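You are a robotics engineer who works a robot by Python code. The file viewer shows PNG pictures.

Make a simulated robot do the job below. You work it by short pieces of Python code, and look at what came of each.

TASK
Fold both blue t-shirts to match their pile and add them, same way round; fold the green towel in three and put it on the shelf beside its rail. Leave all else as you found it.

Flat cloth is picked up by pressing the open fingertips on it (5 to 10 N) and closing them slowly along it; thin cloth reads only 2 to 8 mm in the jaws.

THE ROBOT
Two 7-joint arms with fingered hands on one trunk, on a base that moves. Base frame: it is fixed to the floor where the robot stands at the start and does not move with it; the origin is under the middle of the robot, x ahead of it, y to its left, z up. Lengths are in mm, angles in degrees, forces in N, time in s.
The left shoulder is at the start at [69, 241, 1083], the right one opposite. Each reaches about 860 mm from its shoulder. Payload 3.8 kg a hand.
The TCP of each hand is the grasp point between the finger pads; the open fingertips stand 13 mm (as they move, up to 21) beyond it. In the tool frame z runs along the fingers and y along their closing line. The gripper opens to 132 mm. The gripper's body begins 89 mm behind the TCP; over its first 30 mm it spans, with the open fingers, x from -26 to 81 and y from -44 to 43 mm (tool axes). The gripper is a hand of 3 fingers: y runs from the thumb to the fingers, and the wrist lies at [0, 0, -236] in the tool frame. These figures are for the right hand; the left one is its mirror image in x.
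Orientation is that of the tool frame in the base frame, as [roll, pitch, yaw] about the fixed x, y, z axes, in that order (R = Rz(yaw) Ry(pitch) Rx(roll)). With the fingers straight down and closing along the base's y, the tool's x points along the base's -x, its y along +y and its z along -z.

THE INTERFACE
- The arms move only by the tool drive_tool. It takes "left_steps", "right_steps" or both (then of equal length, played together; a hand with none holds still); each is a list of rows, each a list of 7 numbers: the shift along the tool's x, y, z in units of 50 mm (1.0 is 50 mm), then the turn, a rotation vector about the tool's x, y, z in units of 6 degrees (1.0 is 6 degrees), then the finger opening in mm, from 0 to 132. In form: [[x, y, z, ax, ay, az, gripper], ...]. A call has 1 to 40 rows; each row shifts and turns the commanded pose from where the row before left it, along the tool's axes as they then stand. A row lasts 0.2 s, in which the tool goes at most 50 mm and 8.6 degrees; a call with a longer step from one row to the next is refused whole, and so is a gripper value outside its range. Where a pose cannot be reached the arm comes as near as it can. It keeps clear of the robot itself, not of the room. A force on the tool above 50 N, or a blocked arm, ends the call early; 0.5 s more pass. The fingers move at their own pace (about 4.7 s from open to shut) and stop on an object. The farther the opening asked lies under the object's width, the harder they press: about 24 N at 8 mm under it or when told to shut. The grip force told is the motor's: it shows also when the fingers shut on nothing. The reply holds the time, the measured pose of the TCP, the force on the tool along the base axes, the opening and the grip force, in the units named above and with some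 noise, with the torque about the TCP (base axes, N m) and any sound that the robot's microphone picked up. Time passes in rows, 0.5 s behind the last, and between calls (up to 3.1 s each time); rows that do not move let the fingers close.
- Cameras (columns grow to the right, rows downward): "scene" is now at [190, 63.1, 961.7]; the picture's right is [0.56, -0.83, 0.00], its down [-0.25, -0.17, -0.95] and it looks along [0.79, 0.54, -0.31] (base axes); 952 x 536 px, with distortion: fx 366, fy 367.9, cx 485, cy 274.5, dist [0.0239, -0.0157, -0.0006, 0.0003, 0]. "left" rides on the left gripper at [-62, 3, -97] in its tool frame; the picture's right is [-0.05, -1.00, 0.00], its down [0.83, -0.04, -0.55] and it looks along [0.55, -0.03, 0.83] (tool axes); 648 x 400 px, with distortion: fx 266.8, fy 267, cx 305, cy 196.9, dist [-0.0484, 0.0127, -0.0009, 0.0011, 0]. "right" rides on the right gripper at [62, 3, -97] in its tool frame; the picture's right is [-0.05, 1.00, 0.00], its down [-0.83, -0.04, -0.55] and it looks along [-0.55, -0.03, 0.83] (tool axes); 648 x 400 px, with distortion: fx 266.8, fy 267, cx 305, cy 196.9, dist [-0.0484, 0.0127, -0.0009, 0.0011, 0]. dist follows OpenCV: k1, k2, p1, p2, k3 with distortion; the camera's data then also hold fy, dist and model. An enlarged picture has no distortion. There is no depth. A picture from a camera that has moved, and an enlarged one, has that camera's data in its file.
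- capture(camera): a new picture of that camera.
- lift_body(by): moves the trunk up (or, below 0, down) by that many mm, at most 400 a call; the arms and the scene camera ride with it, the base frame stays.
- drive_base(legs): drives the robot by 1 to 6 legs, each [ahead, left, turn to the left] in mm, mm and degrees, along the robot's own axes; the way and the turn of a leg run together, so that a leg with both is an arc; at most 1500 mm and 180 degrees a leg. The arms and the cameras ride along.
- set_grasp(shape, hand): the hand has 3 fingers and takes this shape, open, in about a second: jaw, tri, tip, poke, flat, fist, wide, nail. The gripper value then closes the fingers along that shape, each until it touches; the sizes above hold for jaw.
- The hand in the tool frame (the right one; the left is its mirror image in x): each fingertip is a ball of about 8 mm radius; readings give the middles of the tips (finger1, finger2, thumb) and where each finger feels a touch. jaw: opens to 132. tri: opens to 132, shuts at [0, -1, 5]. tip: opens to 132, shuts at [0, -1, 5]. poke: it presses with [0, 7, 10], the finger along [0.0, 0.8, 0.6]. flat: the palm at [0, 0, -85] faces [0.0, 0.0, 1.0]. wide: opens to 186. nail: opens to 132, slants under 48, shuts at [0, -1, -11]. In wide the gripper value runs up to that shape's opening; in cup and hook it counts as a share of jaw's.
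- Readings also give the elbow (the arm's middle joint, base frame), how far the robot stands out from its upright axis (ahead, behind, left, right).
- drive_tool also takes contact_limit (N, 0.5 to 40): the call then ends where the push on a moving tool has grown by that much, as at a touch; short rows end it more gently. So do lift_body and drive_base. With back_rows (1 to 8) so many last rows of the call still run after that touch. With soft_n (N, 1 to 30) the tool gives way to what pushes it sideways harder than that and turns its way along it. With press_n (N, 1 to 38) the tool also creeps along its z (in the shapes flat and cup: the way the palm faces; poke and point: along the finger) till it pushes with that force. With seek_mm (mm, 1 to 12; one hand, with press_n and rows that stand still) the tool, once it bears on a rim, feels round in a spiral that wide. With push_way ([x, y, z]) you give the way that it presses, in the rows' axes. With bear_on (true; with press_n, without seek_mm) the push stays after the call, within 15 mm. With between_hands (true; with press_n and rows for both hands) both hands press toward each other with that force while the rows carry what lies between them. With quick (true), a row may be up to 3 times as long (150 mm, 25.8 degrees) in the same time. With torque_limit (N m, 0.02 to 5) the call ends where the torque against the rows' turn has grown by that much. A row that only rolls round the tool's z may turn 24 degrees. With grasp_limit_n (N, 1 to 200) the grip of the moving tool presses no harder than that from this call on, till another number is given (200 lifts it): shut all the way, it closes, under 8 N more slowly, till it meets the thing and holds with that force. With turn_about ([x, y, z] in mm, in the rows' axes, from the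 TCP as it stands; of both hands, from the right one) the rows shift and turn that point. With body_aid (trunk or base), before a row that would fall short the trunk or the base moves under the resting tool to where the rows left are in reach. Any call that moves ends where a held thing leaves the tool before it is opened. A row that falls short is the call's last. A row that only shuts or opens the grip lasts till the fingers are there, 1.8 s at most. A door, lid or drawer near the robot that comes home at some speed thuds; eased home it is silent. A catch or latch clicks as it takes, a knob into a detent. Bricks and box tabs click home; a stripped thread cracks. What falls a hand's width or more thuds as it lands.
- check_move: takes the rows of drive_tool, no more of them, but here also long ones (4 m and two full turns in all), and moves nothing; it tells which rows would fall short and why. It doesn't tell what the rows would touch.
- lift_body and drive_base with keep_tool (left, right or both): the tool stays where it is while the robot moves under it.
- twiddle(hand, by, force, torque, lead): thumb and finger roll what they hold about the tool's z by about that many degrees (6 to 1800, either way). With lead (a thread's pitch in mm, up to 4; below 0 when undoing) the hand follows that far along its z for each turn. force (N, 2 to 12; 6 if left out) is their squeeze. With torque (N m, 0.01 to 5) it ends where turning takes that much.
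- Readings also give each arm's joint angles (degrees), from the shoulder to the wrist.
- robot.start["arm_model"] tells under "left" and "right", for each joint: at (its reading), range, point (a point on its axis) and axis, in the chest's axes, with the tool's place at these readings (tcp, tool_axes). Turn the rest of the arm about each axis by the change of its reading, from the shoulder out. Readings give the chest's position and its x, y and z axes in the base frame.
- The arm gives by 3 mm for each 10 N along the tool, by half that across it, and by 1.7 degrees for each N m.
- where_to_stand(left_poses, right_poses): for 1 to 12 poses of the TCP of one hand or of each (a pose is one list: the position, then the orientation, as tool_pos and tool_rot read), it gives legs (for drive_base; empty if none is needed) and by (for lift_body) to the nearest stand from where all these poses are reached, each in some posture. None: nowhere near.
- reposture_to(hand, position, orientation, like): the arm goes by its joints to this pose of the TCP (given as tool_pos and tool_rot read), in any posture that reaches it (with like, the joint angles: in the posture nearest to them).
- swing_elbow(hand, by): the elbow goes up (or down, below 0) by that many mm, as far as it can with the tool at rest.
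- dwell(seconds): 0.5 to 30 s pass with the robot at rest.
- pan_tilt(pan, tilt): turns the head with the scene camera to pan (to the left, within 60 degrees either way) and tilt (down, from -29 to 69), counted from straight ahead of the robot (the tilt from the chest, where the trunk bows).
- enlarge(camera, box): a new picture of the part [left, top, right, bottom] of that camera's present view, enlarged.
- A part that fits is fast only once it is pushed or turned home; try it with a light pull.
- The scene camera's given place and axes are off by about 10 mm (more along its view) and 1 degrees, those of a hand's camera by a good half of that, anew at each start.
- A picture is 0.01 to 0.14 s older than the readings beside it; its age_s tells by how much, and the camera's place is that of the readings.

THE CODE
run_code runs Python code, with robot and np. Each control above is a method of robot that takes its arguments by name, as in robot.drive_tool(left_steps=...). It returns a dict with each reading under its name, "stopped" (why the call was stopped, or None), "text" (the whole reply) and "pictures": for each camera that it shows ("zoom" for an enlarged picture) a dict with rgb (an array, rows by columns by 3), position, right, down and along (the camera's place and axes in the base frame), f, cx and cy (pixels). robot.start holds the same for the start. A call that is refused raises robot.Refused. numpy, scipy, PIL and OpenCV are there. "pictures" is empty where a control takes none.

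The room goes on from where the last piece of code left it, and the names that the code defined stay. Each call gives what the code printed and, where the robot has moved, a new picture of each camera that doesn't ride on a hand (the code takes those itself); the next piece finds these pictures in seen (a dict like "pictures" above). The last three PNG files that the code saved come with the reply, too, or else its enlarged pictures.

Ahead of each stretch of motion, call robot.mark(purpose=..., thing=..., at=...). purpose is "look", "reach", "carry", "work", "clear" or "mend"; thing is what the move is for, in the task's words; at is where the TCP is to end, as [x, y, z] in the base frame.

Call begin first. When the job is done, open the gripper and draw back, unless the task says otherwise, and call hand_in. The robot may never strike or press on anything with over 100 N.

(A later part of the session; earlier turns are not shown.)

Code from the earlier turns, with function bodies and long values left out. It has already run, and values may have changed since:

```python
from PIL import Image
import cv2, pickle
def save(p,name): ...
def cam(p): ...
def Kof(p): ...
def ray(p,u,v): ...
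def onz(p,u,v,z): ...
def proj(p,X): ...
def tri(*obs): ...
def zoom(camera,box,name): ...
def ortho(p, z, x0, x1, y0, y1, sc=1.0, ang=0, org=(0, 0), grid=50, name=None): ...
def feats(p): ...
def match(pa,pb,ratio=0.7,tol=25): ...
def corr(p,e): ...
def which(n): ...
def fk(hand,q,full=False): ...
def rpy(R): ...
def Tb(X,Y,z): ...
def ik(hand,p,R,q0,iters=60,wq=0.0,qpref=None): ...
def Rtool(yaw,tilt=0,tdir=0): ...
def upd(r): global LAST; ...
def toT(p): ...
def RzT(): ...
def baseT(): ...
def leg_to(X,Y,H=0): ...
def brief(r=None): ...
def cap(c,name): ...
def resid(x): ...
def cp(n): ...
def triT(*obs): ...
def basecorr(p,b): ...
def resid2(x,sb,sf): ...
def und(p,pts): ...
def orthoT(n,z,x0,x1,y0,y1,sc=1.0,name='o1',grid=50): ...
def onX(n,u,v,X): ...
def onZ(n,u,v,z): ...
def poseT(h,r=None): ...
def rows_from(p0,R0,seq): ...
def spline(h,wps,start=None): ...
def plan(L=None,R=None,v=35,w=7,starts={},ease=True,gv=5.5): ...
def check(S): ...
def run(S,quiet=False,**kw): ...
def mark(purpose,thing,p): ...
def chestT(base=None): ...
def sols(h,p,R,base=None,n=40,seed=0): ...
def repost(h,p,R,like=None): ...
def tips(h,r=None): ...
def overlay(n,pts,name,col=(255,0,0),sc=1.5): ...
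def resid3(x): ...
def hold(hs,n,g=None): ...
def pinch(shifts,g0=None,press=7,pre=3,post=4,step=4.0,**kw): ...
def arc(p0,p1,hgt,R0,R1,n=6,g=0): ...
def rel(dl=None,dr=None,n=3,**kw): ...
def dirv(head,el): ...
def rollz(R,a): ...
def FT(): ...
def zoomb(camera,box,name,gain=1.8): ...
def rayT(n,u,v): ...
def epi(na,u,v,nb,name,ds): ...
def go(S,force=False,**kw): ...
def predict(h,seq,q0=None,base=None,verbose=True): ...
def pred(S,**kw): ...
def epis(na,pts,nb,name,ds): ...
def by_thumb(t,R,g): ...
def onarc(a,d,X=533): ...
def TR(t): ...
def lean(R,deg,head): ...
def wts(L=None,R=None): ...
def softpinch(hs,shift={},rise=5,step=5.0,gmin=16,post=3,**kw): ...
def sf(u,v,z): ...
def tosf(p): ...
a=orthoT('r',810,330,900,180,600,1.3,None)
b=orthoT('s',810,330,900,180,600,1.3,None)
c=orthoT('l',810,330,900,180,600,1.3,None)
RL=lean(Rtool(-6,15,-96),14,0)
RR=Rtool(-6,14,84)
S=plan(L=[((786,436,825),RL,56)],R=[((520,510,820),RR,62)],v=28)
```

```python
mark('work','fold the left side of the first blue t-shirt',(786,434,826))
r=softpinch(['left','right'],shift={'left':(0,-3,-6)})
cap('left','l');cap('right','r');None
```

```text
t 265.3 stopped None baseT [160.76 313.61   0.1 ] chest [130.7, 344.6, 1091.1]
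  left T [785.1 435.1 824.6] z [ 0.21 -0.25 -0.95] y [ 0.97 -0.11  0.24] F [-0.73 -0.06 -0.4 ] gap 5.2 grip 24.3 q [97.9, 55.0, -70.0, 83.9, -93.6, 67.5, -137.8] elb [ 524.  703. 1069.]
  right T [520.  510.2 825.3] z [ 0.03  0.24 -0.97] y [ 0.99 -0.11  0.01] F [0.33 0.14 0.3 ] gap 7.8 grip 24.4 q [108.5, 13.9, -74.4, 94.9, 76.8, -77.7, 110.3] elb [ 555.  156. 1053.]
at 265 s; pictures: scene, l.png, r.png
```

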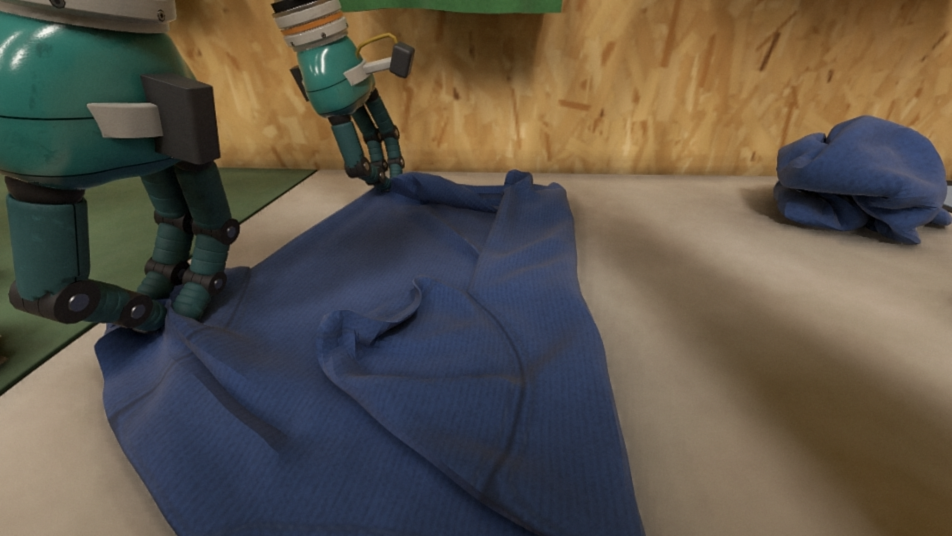

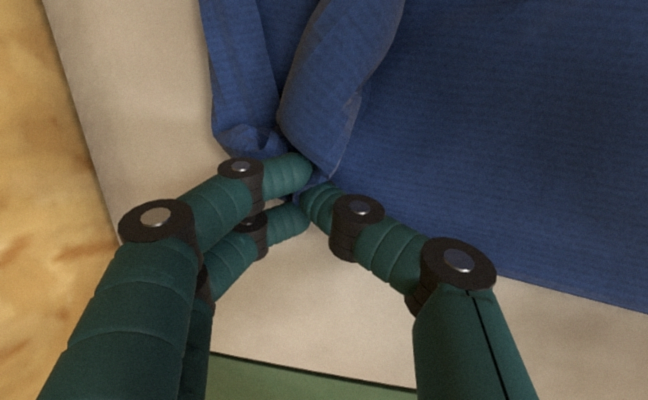

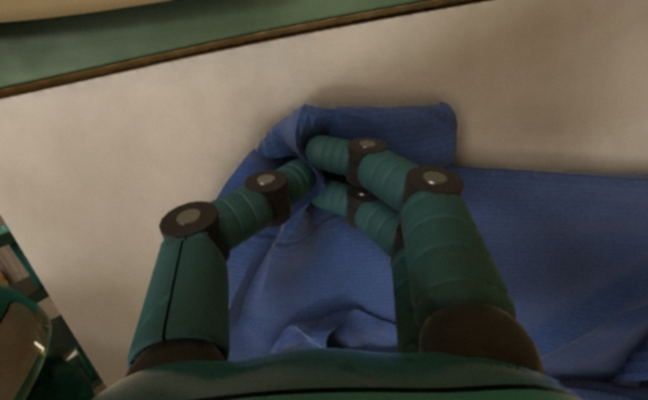

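```python
pl,RL0=poseT('left');pr,RR0=poseT('right');ul,vl=tosf(pl)[:2];ur,vr=tosf(pr)[:2];print(ul,vl,ur,vr)
def RLt(t): return lean(Rtool(-6,t,84),14,0)
def RRt(t): return Rtool(-6,t,84)
Lw=[(sf(ul,130,850),RLt(-9),0),(sf(ul+1,104,872),RLt(0),0),(sf(ul+2,72,866),RLt(9),0),(sf(ul+2,50,848),RLt(16),0),(sf(ul+2,38,832),RLt(20),0)]
Rw=[(sf(ur,172,853),RRt(20),0),(sf(ur,137,880),RRt(28),0),(sf(ur,93,886),RRt(37),0),(sf(ur,53,866),RRt(45),0),(sf(ur,30,841),RRt(50),0)]
S=plan(L=Lw,R=Rw,v=20,w=5);pred(S);print(len(S['left']))
mark('work','fold the left side of the first blue t-shirt',Lw[-1][0])
r=go(S)
cap('left','l');cap('right','r');cap('scene','s');None
```

```text
197.9 136.5 -73.6 183.5
left max err 0.2 lowest elbow [ 527.  700. 1076.] end elbow [ 563.  510. 1095.] end q [ 115.   23.  -86.   64. -107.   92. -117.]
right max err 0.2 lowest elbow [ 476. -121.  985.] end elbow [ 476. -121.  985.] end q [ 76.  58. -64. 137.  58. -45. 104.]
11
t 268.0 stopped None baseT [160.76 313.61   0.1 ] chest [130.8, 344.7, 1090.7]
  left T [777.8 336.5 832.4] z [ 0.27  0.33 -0.9 ] y [ 0.96 -0.1   0.25] F [-0.86  0.28  1.1 ] gap 4.4 grip 24.2 q [114.5, 22.9, -85.5, 64.1, -107.6, 91.9, -116.9] elb [ 564.  510. 1095.]
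  right T [504.2 357.6 840.6] z [ 0.08  0.76 -0.64] y [ 0.99 -0.1  -0.01] F [0.65 0.69 0.2 ] gap 7.3 grip 24.3 q [75.5, 57.7, -63.9, 136.9, 58.4, -44.3, 103.2] elb [ 475. -121.  984.]
at 268 s; pictures: scene, l.png, r.png, s.png
```

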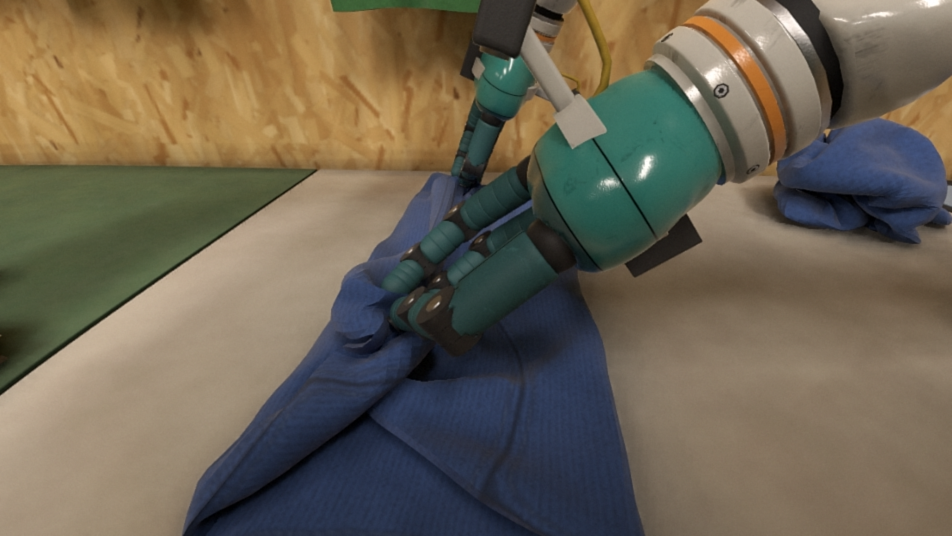

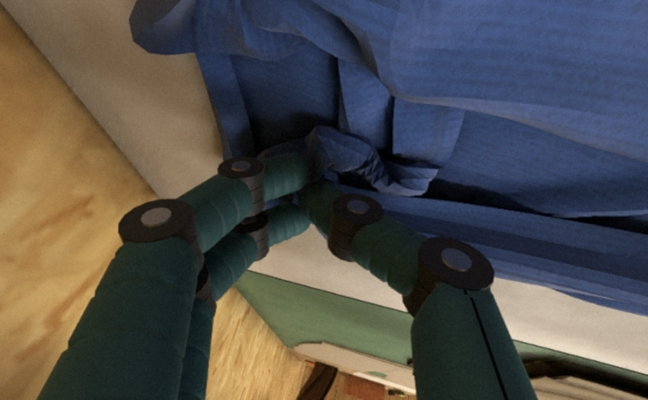

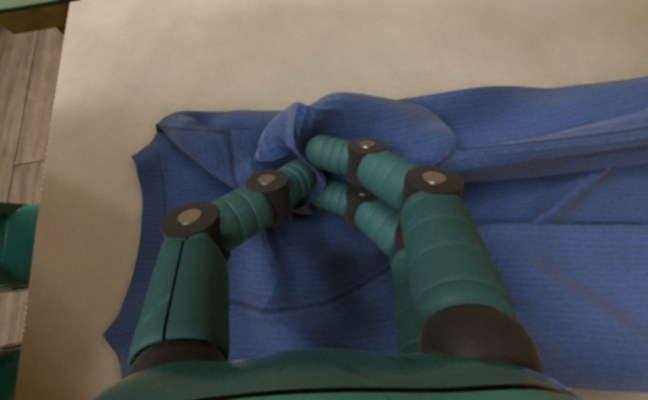

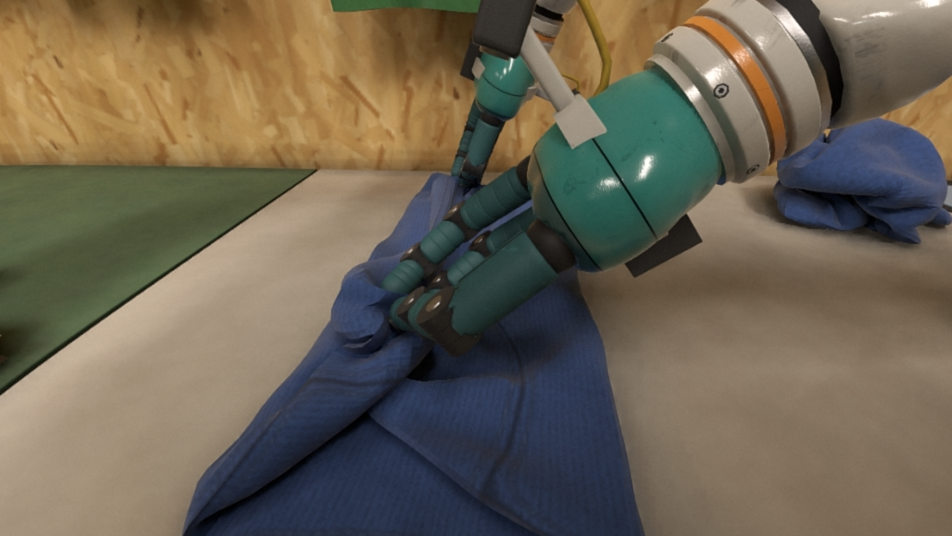

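```python
a=orthoT('r',808,330,900,180,520,1.4,None);b=orthoT('s',808,330,900,180,520,1.4,None);c=orthoT('l',808,330,900,180,520,1.4,None)
def drawSF(im,x1,y1,sc,vs=(-90,102),col=(255,0,0)):
    for v in vs:
        P=[sf(-230,v,0),sf(300,v,0)];q=[(int((y1-p[1])*sc),int((x1-p[0])*sc)) for p in P];cv2.line(im,q[0],q[1],col,1)
    return im
Image.fromarray(np.concatenate([drawSF(x,900,520,1.4) for x in (a,b,c)],1)).save('o1.png')
zoomb('scene',[160,130,660,536],'zs');None
```

```text
at 268 s; pictures: o1.png, zs.png
```

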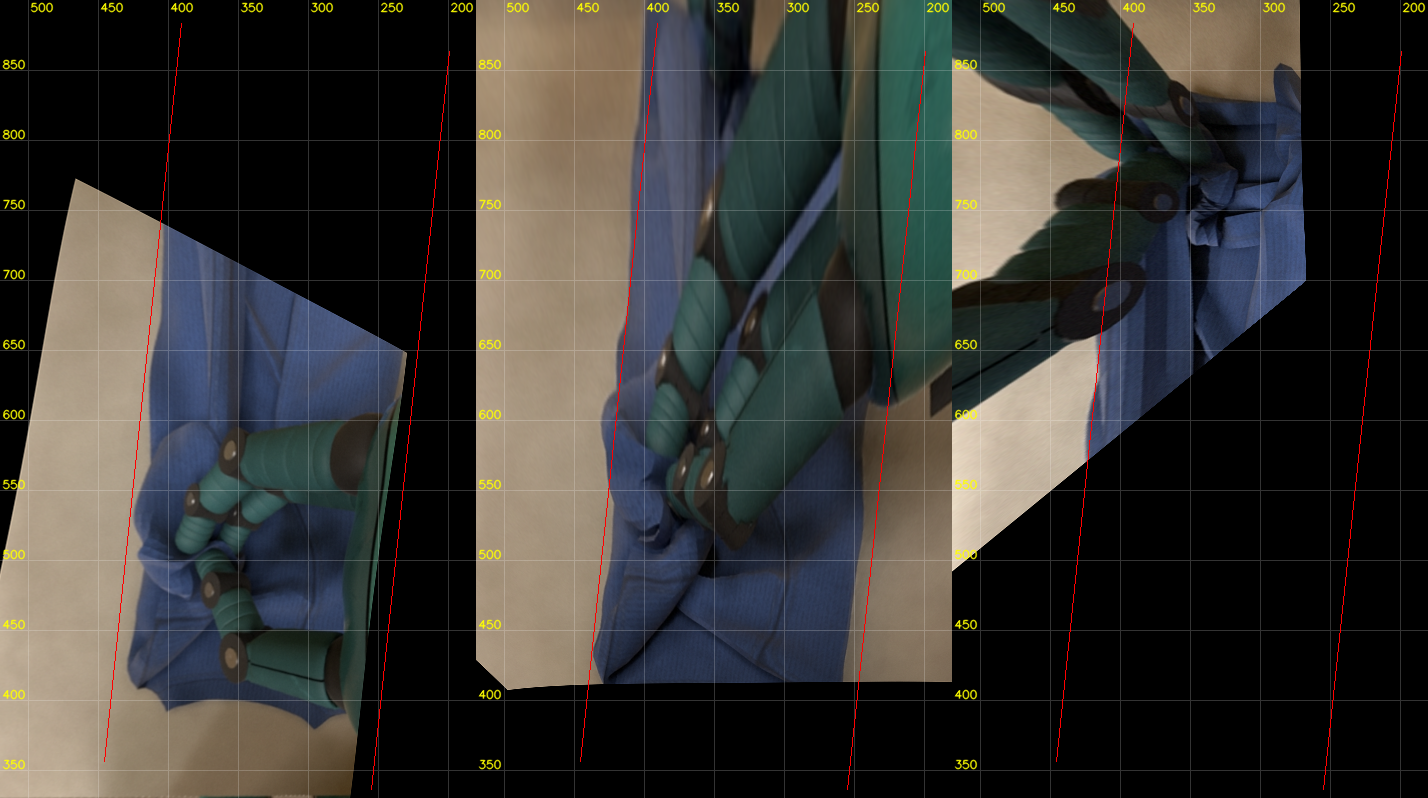

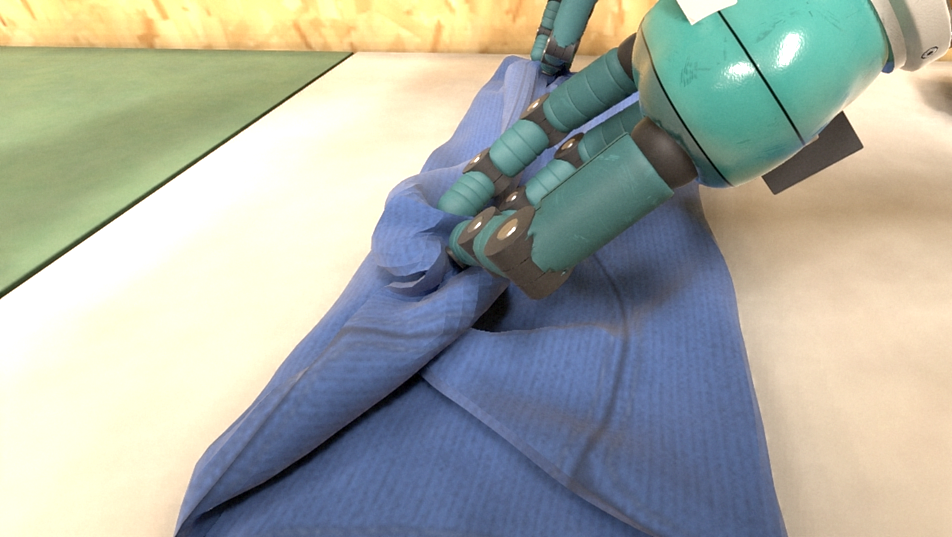

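```python
pl,Rl=poseT('left');pr,Rr=poseT('right')
Lw=[(pl+[0,0,-2],Rl,26),(pl-Rl[:,2]*14,Rl,44),(pl-Rl[:,2]*60,Rl,50),((730,380,935),lean(Rtool(-6,0,84),16,0),50)]
Rw=[(pr+[0,2,-3],Rr,30),(pr-Rr[:,2]*12,Rr,48),(pr-Rr[:,2]*45+[0,0,15],RRt(42),54),((500,335,925),RRt(12),54)]
S=plan(L=Lw,R=Rw,v=28,w=6,gv=6);pred(S);print(len(S['left']))
mark('clear','first blue t-shirt',Rw[-1][0])
r=go(S)
cap('left','l');cap('right','r');cap('scene','s');None
```

```text
left max err 0.3 lowest elbow [ 564.  511. 1093.] end elbow [ 545.  653. 1140.] end q [ 114.   50.  -71.   96.  -98.   89. -114.]
right max err 0.3 lowest elbow [ 476. -120.  981.] end elbow [ 556.   -5. 1128.] end q [113.  45. -66. 127.  94. -84. 113.]
16
t 273.2 stopped None baseT [160.76 313.61   0.1 ] chest [130.9, 344.4, 1090.7]
  left T [730.2 379.1 936. ] z [ 0.27  0.   -0.96] y [ 0.96 -0.1   0.27] F [ 0.45 -0.29  0.5 ] gap 49.1 grip 0.1 q [115.3, 49.6, -72.8, 95.6, -96.9, 88.0, -114.1] elb [ 544.  651. 1145.]
  right T [499.7 335.6 925.2] z [ 0.02  0.2  -0.98] y [ 0.99 -0.1   0.  ] F [-0.2   0.55  0.2 ] gap 52.8 grip 0.0 q [112.9, 44.9, -65.8, 126.8, 94.1, -83.7, 113.7] elb [ 556.   -4. 1129.]
at 273 s; pictures: scene, l.png, r.png, s.png
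```

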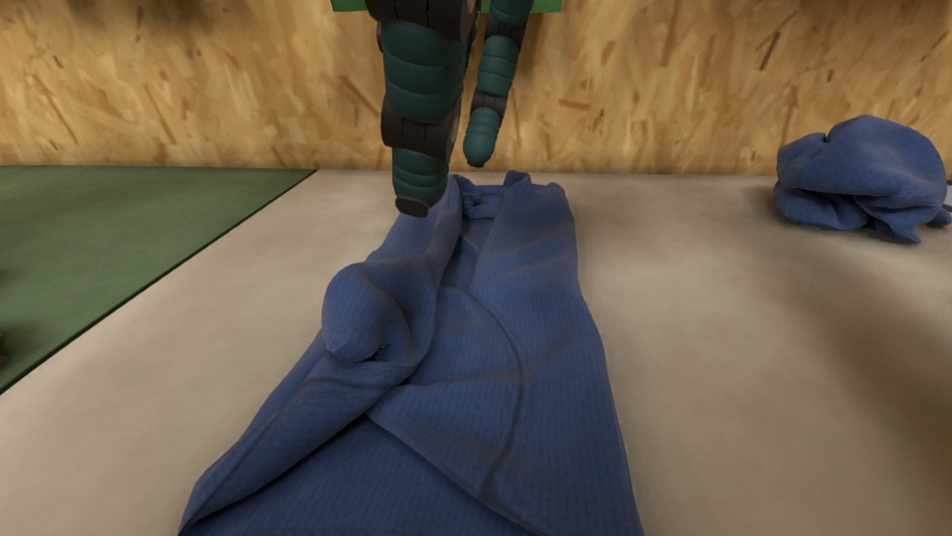

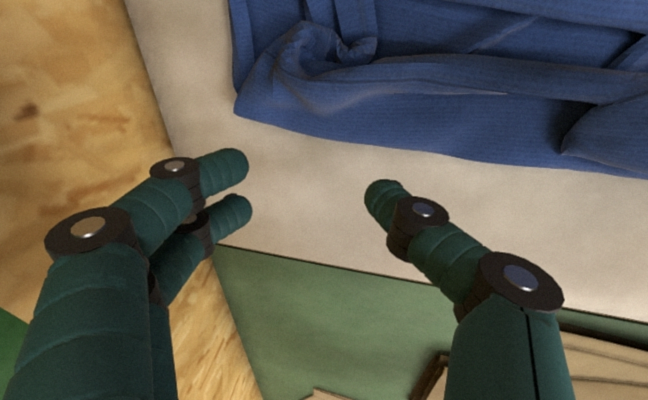

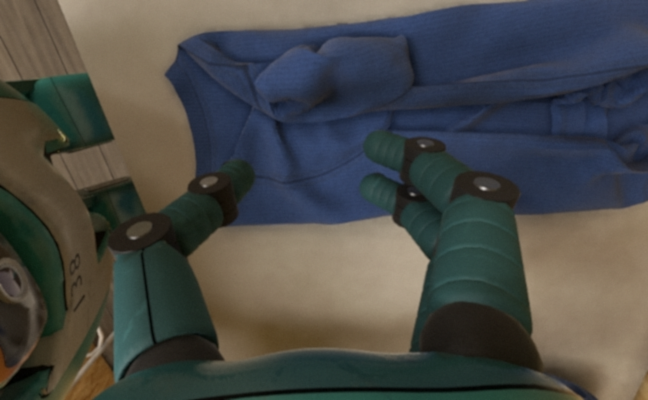

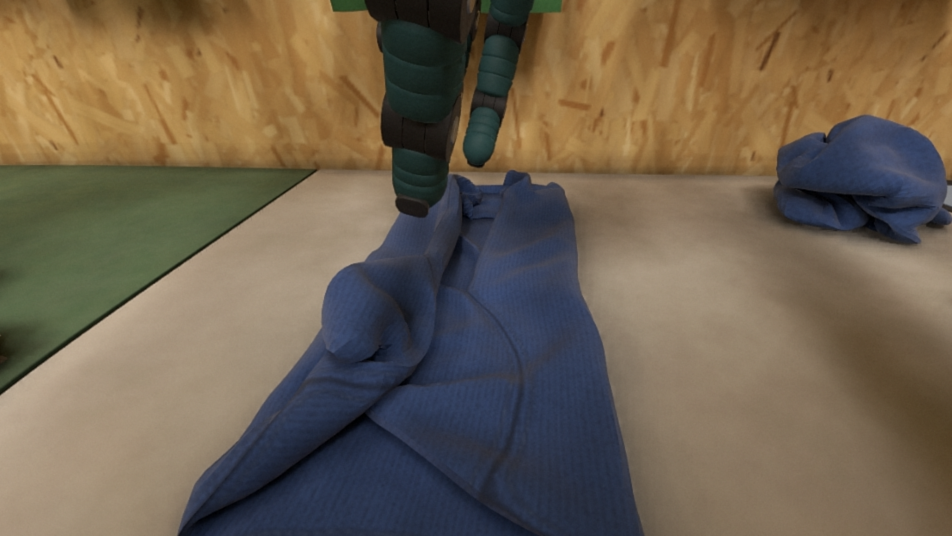

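```python
a=orthoT('r',808,330,900,180,520,1.4,None);b=orthoT('s',808,330,900,180,520,1.4,None);c=orthoT('l',808,330,900,180,520,1.4,None)
Image.fromarray(np.concatenate([drawSF(x,900,520,1.4) for x in (a,b,c)],1)).save('o1.png')
zoomb('right',[230,10,450,150],'zr');zoomb('scene',[260,220,540,420],'zs');None
```

```text
at 273 s; pictures: o1.png, zr.png, zs.png
```

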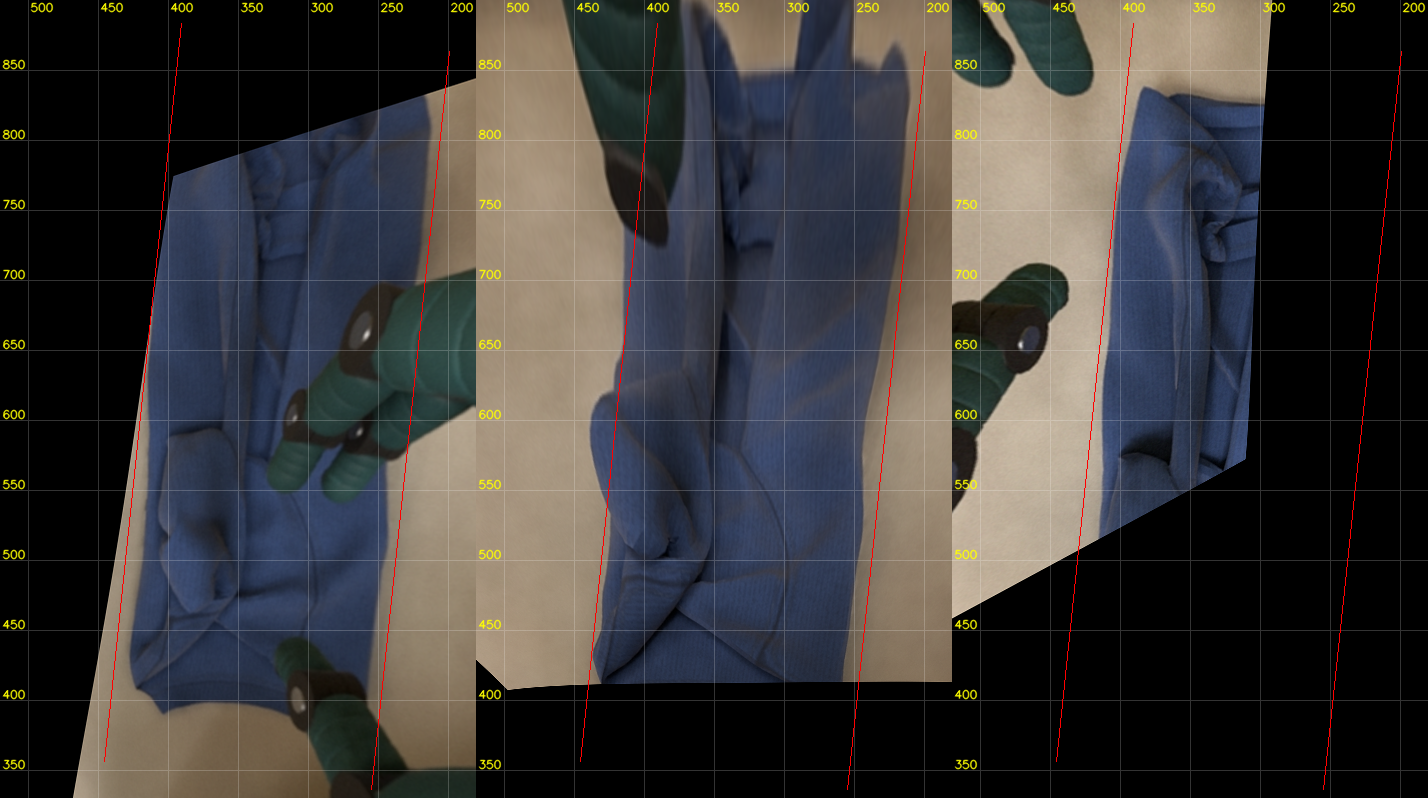

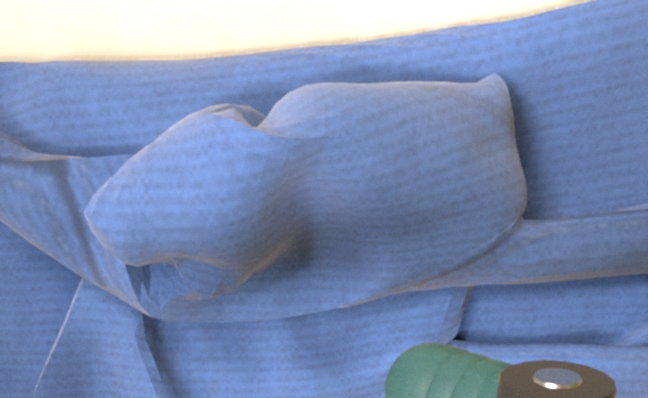

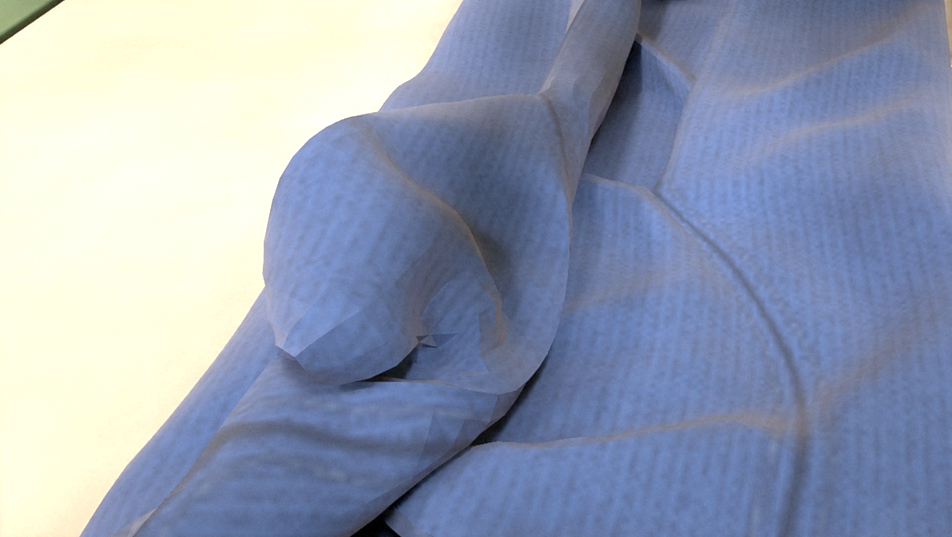

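```python
print(triT(('zr',494,76),('l',561,151)))
print(triT(('zr',87,212),('zs',280,350)))
print(triT(('zr',140,266),('zs',420,340)))
print(triT(('zr',523,215),('zs',542,95)))
for z in (825,835,845,855): print(z,onZ('zs',355,117,z),onZ('zs',263,265,z),onZ('zr',310,85,z),onZ('zr',220,105,z))
zoomb('left',[470,30,648,190],'zl',2.2);None
```

```text
(array([581., 397., 819.]), [2.4, 2.4])
(array([469., 385., 847.]), [3.3, 3.3])
(array([479., 368., 839.]), [0.9, 0.9])
(array([584., 363., 834.]), [0.7, 0.7])
825 [586.7 415.7 825. ] [519.  415.5 825. ] [531.6 404.3 825. ] [507.4 403.5 825. ]
835 [568.8 408.7 835. ] [506.1 408.6 835. ] [530.3 402.9 835. ] [507.2 402.1 835. ]
845 [550.9 401.7 845. ] [493.1 401.6 845. ] [529.  401.4 845. ] [507.  400.7 845. ]
855 [533.  394.7 855. ] [480.2 394.6 855. ] [527.7 400.  855. ] [506.8 399.3 855. ]
at 273 s; pictures: zl.png
```

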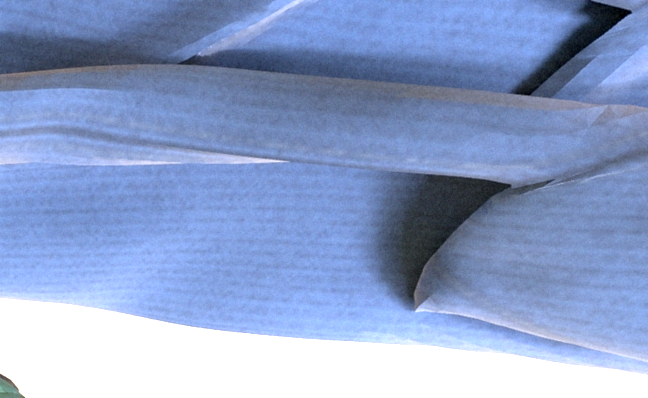

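```python
S=plan(R=[((520,385,885),RRt(4),46),((524,394,847),RRt(2),42)],v=28);pred(S)
mark('reach','left sleeve of the first blue t-shirt',(524,394,847))
r=go(S);cap('right','r');cap('left','l');None
```

```text
right max err 0.2 lowest elbow [ 567.   90. 1097.] end elbow [ 567.   90. 1097.] end q [113.  27. -77. 107.  88. -86. 110.]
t 274.6 stopped None baseT [160.76 313.61   0.1 ] chest [130.8, 344.6, 1090.7]
  left T [730.3 379.2 936.1] z [ 0.27  0.   -0.96] y [ 0.96 -0.1   0.27] F [0.53 0.1  0.5 ] gap 49.1 grip 0.1 q [115.4, 49.5, -72.8, 95.5, -96.9, 88.1, -114.1] elb [ 545.  651. 1145.]
  right T [524.  394.1 846.7] z [ 0.    0.04 -1.  ] y [ 0.99 -0.1  -0.  ] F [-0.02  0.41  0.5 ] gap 42.1 grip 0.1 q [112.4, 27.4, -76.4, 107.1, 88.2, -86.0, 109.9] elb [ 567.   90. 1094.]
at 275 s; pictures: scene, r.png, l.png
```

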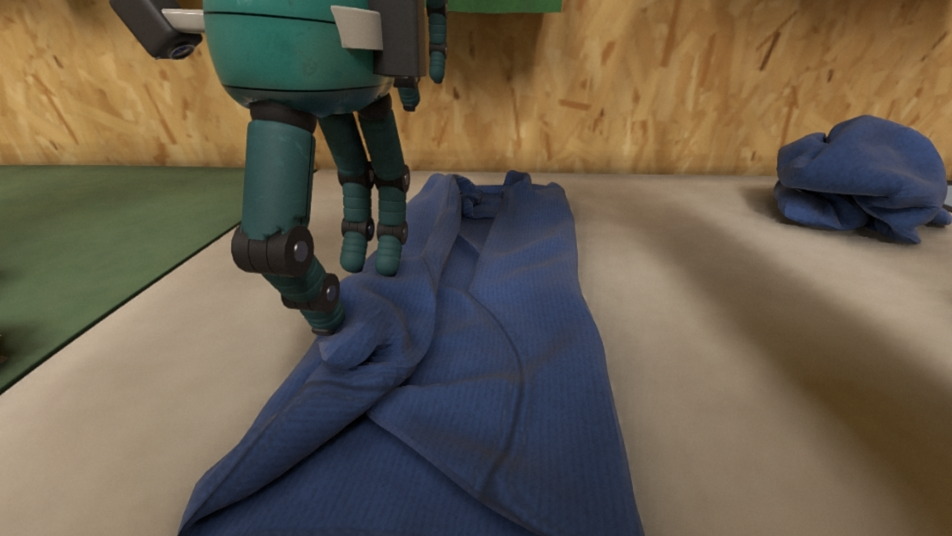

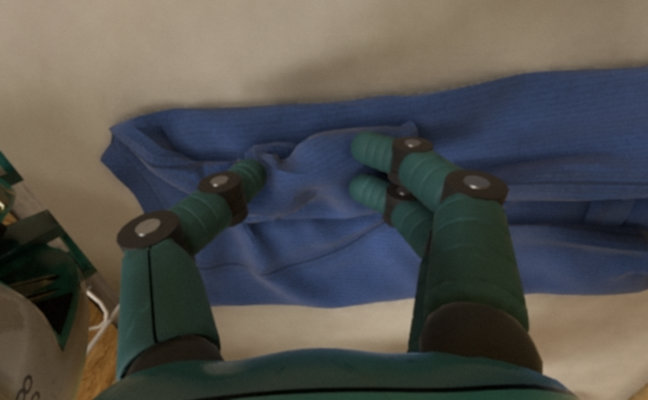

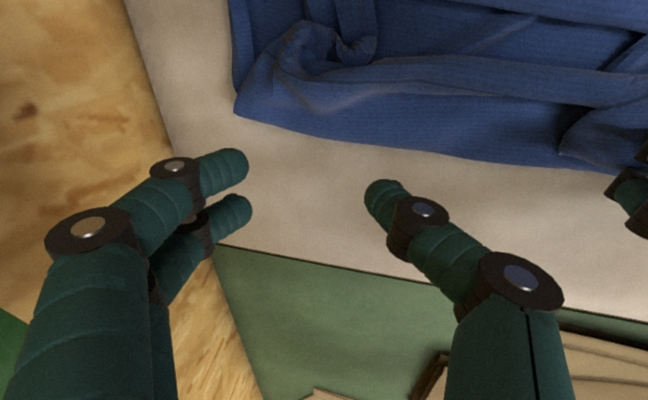

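```python
mark('work','lay the left sleeve of the first blue t-shirt flat',(524,393,842))
r=rel(dr=(0,-1,-7),n=1)
r=softpinch(['right'],shift={'right':(0,0,-5)},rise=10);cap('right','r');None
```

```text
t 275.2 stopped None baseT [160.76 313.61   0.1 ] chest [130.9, 344.6, 1090.7]
  left T [730.4 379.3 935.9] z [ 0.27  0.   -0.96] y [ 0.96 -0.1   0.27] F [ 0.18 -0.14  0.3 ] gap 49.1 grip 0.1 q [115.3, 49.5, -72.8, 95.5, -96.9, 88.1, -114.1] elb [ 544.  651. 1145.]
  right T [524.2 392.9 840.1] z [ 0.    0.04 -1.  ] y [ 0.99 -0.1  -0.  ] F [0.12 0.59 0.4 ] gap 42.4 grip 0.0 q [111.8, 27.4, -76.9, 107.3, 87.4, -85.5, 109.9] elb [ 568.   88. 1090.]
t 277.5 stopped None baseT [160.76 313.61   0.1 ] chest [130.8, 344.6, 1090.7]
  left T [730.3 379.3 936. ] z [ 0.27  0.   -0.96] y [ 0.96 -0.1   0.27] F [0.12 0.08 0.5 ] gap 49.1 grip 0.0 q [115.3, 49.5, -72.8, 95.5, -96.9, 88.1, -114.1] elb [ 544.  651. 1145.]
  right T [524.3 393.2 846.9] z [ 0.    0.04 -1.  ] y [ 0.99 -0.1  -0.  ] F [0.39 0.43 0.  ] gap 9.9 grip 24.1 q [112.3, 27.6, -76.2, 107.3, 88.0, -86.1, 109.9] elb [ 568.   89. 1093.]
at 278 s; pictures: scene, r.png
```

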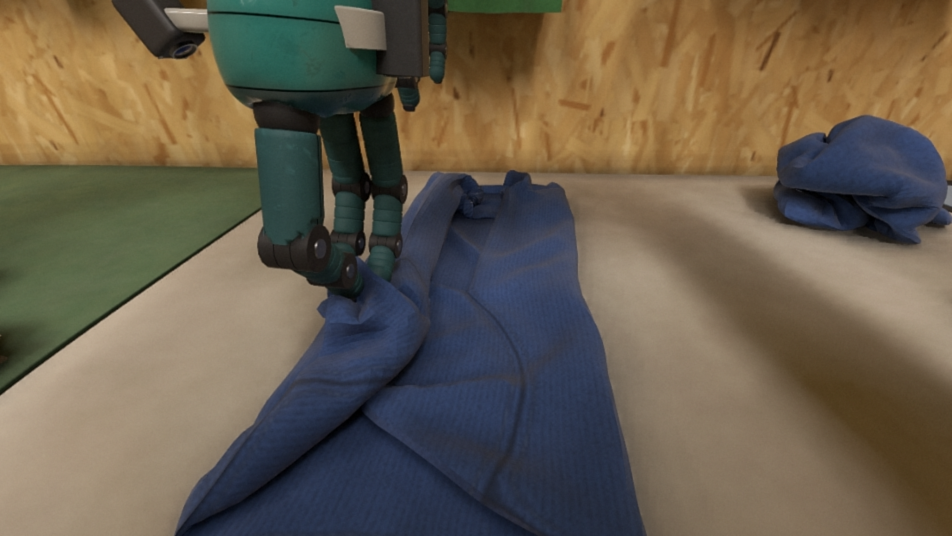

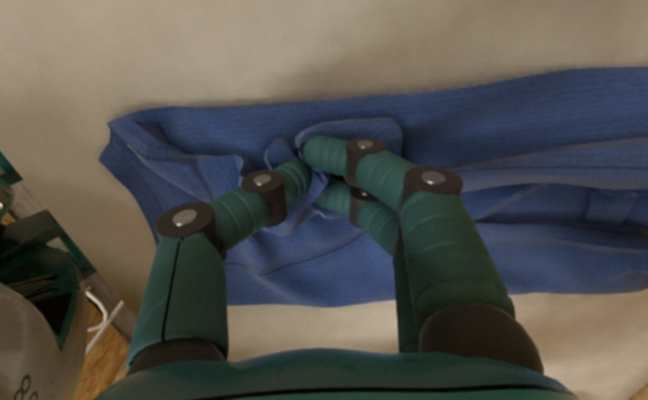

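```python
Rw=[((523,376,862),RRt(18),0),((521,345,860),RRt(38),0),((519,314,836),RRt(56),0)]
S=plan(R=Rw,v=18,w=6.5);pred(S)
mark('work','lay the left sleeve of the first blue t-shirt flat',Rw[-1][0])
r=go(S);cap('right','r');cap('scene','s')
a=orthoT('r',808,330,900,180,520,1.4,None);b=orthoT('s',808,330,900,180,520,1.4,None)
Image.fromarray(np.concatenate([drawSF(x,900,520,1.4) for x in (a,b)],1)).save('o1.png')
```

```text
right max err 0.1 lowest elbow [ 438. -171. 1011.] end elbow [ 438. -171. 1011.] end q [ 72.  69. -66. 136.  68. -28.  89.]
t 280.0 stopped None baseT [160.76 313.61   0.1 ] chest [130.8, 344.6, 1090.8]
  left T [730.2 379.6 935.1] z [ 0.27  0.   -0.96] y [ 0.96 -0.1   0.27] F [ 0.1  -0.02  0.1 ] gap 49.1 grip 0.1 q [115.3, 49.6, -72.8, 95.6, -97.0, 88.0, -114.1] elb [ 545.  651. 1144.]
  right T [518.9 313.8 836.3] z [ 0.09  0.82 -0.56] y [ 0.99 -0.11  0.  ] F [0.26 0.76 0.1 ] gap 9.6 grip 23.7 q [72.4, 69.8, -67.1, 136.1, 66.1, -27.3, 90.4] elb [ 439. -171. 1014.]
at 280 s; pictures: scene, r.png, s.png, o1.png
```

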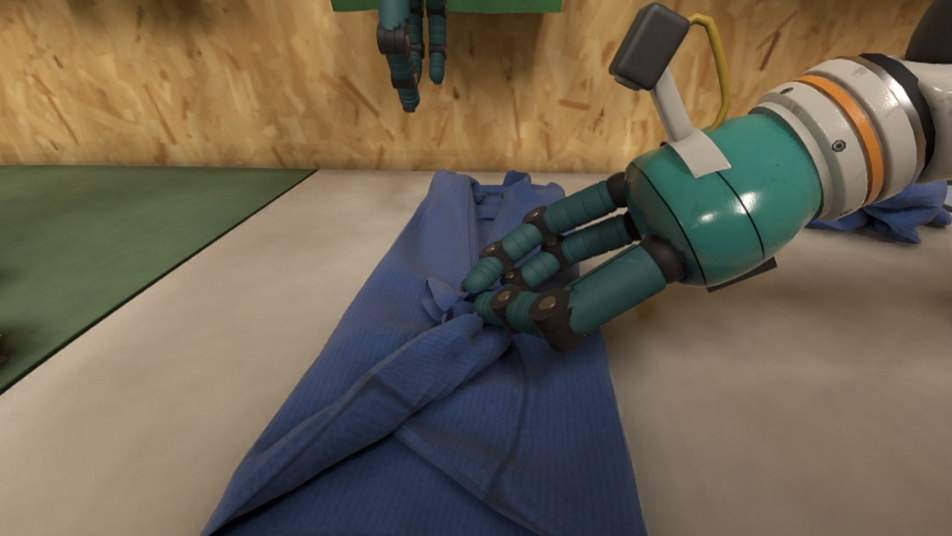

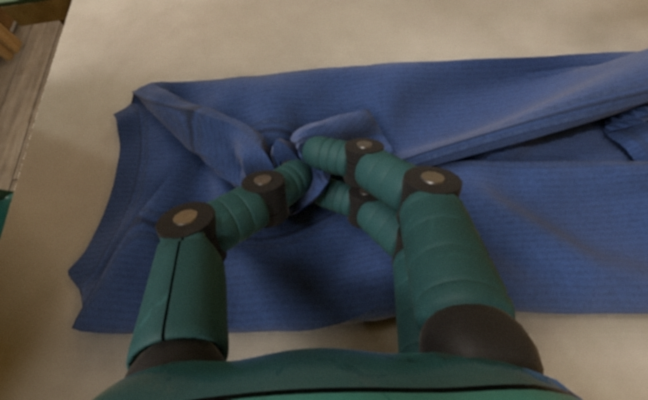

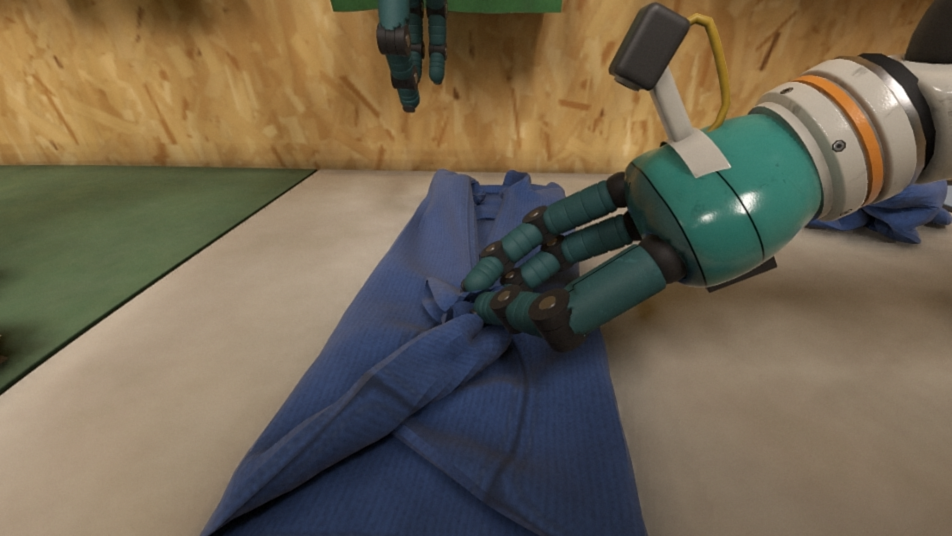

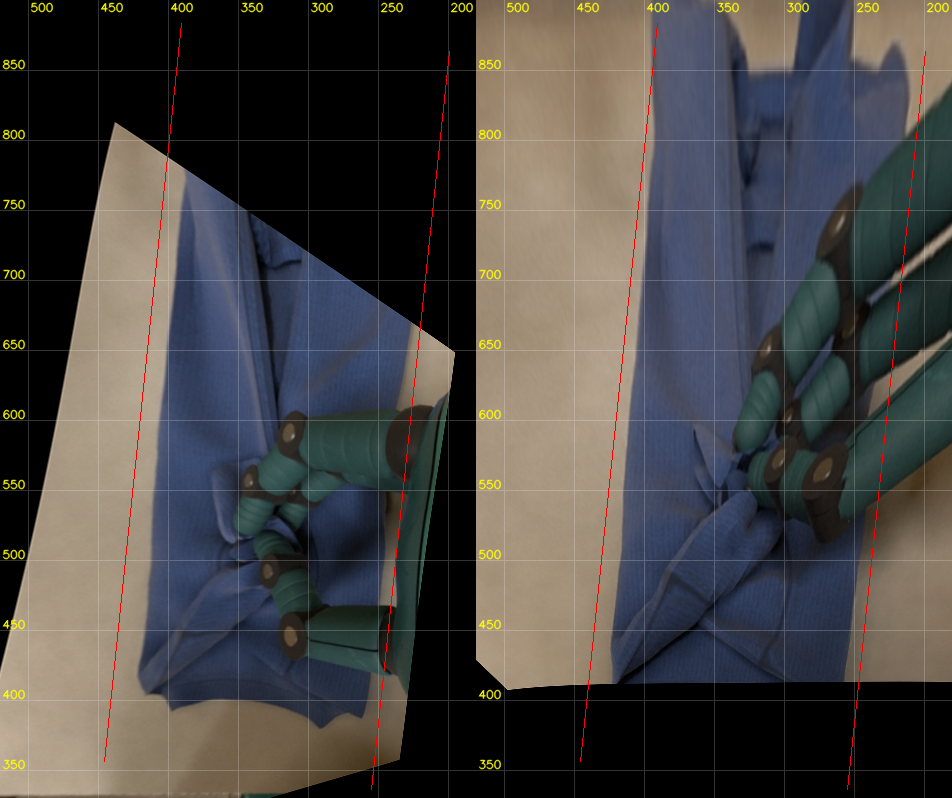

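```python
pr,Rr=poseT('right')
Rw=[(pr+[0,9,-3],Rr,14),(pr+[0,6,-3],Rr,36),(pr+[-2,-30,12],RRt(50),48),((540,270,925),RRt(18),50)]
S=plan(R=Rw,v=28,w=6,gv=6);pred(S)
mark('clear','left sleeve of the first blue t-shirt',Rw[-1][0])
r=go(S);cap('right','r');cap('scene','s');cap('left','l')
a=orthoT('r',808,330,900,180,520,1.4,None);b=orthoT('s',808,330,900,180,520,1.4,None);c=orthoT('l',808,330,900,180,520,1.4,None)
Image.fromarray(np.concatenate([drawSF(x,900,520,1.4) for x in (a,b,c)],1)).save('o1.png')
```

```text
right max err 0.2 lowest elbow [ 444. -164. 1005.] end elbow [ 512. -101. 1136.] end q [109.  64. -67. 130.  97. -74.  98.]
t 284.1 stopped None baseT [160.76 313.61   0.1 ] chest [130.8, 344.5, 1090.6]
  left T [730.1 379.2 935.3] z [ 0.27  0.   -0.96] y [ 0.96 -0.1   0.27] F [ 0.23 -0.35  0.2 ] gap 49.1 grip 0.2 q [115.3, 49.6, -72.8, 95.6, -97.0, 88.0, -114.1] elb [ 545.  651. 1144.]
  right T [540.4 270.5 925.4] z [ 0.03  0.3  -0.95] y [ 0.99 -0.11 -0.  ] F [-0.08  0.63  0.  ] gap 48.9 grip 0.1 q [108.6, 63.3, -66.3, 129.6, 97.3, -74.3, 97.9] elb [ 512.  -99. 1136.]
at 284 s; pictures: scene, s.png, l.png, o1.png
```

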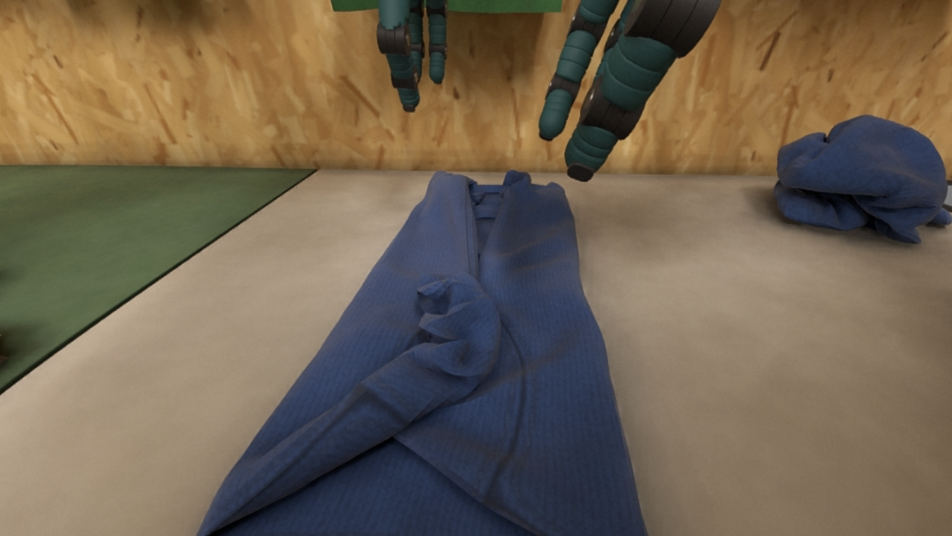

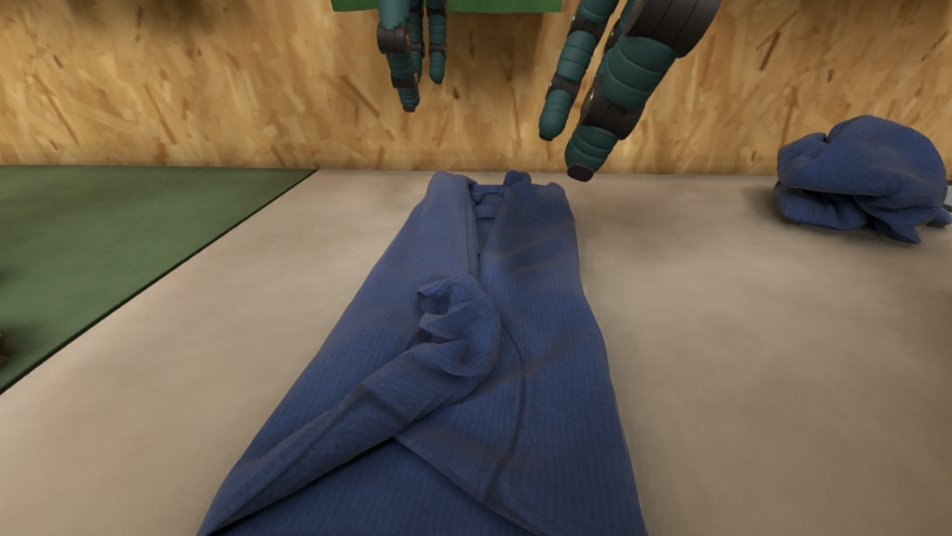

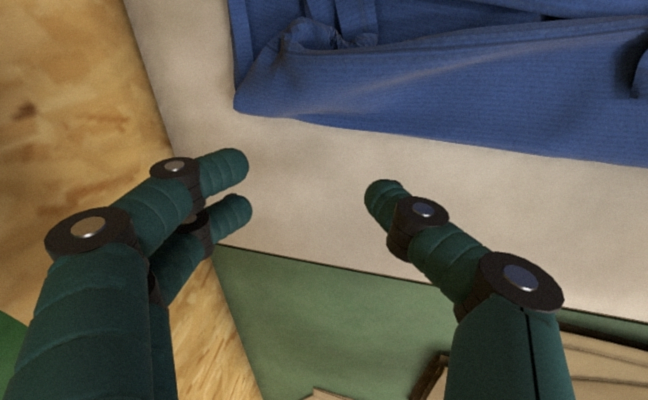

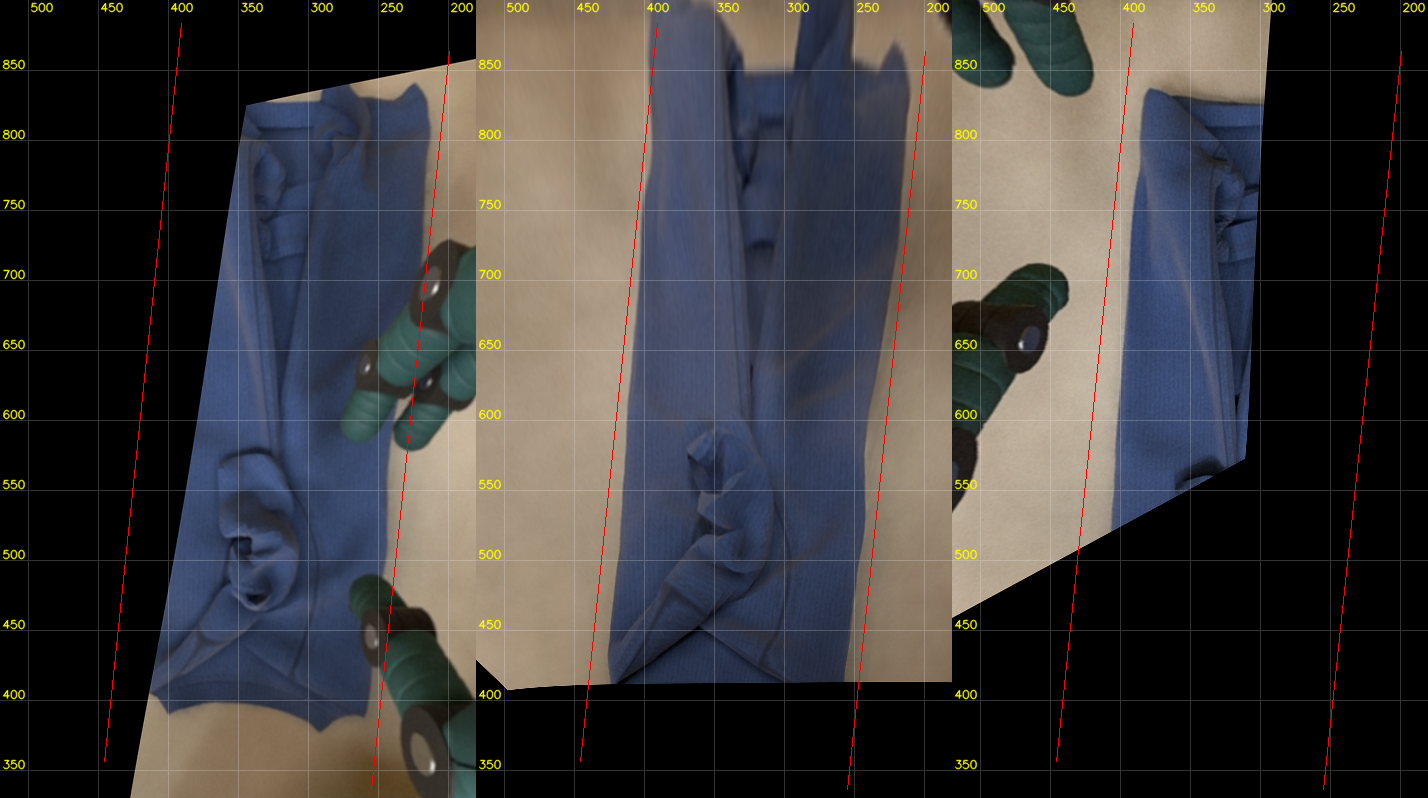

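```python
zoomb('left',[215,0,415,135],'zl',2.2);zoomb('scene',[410,150,590,250],'zs',2.0);zoomb('right',[500,20,648,200],'zr',2.2);None
```

```text
at 284 s; pictures: zl.png, zs.png, zr.png
```

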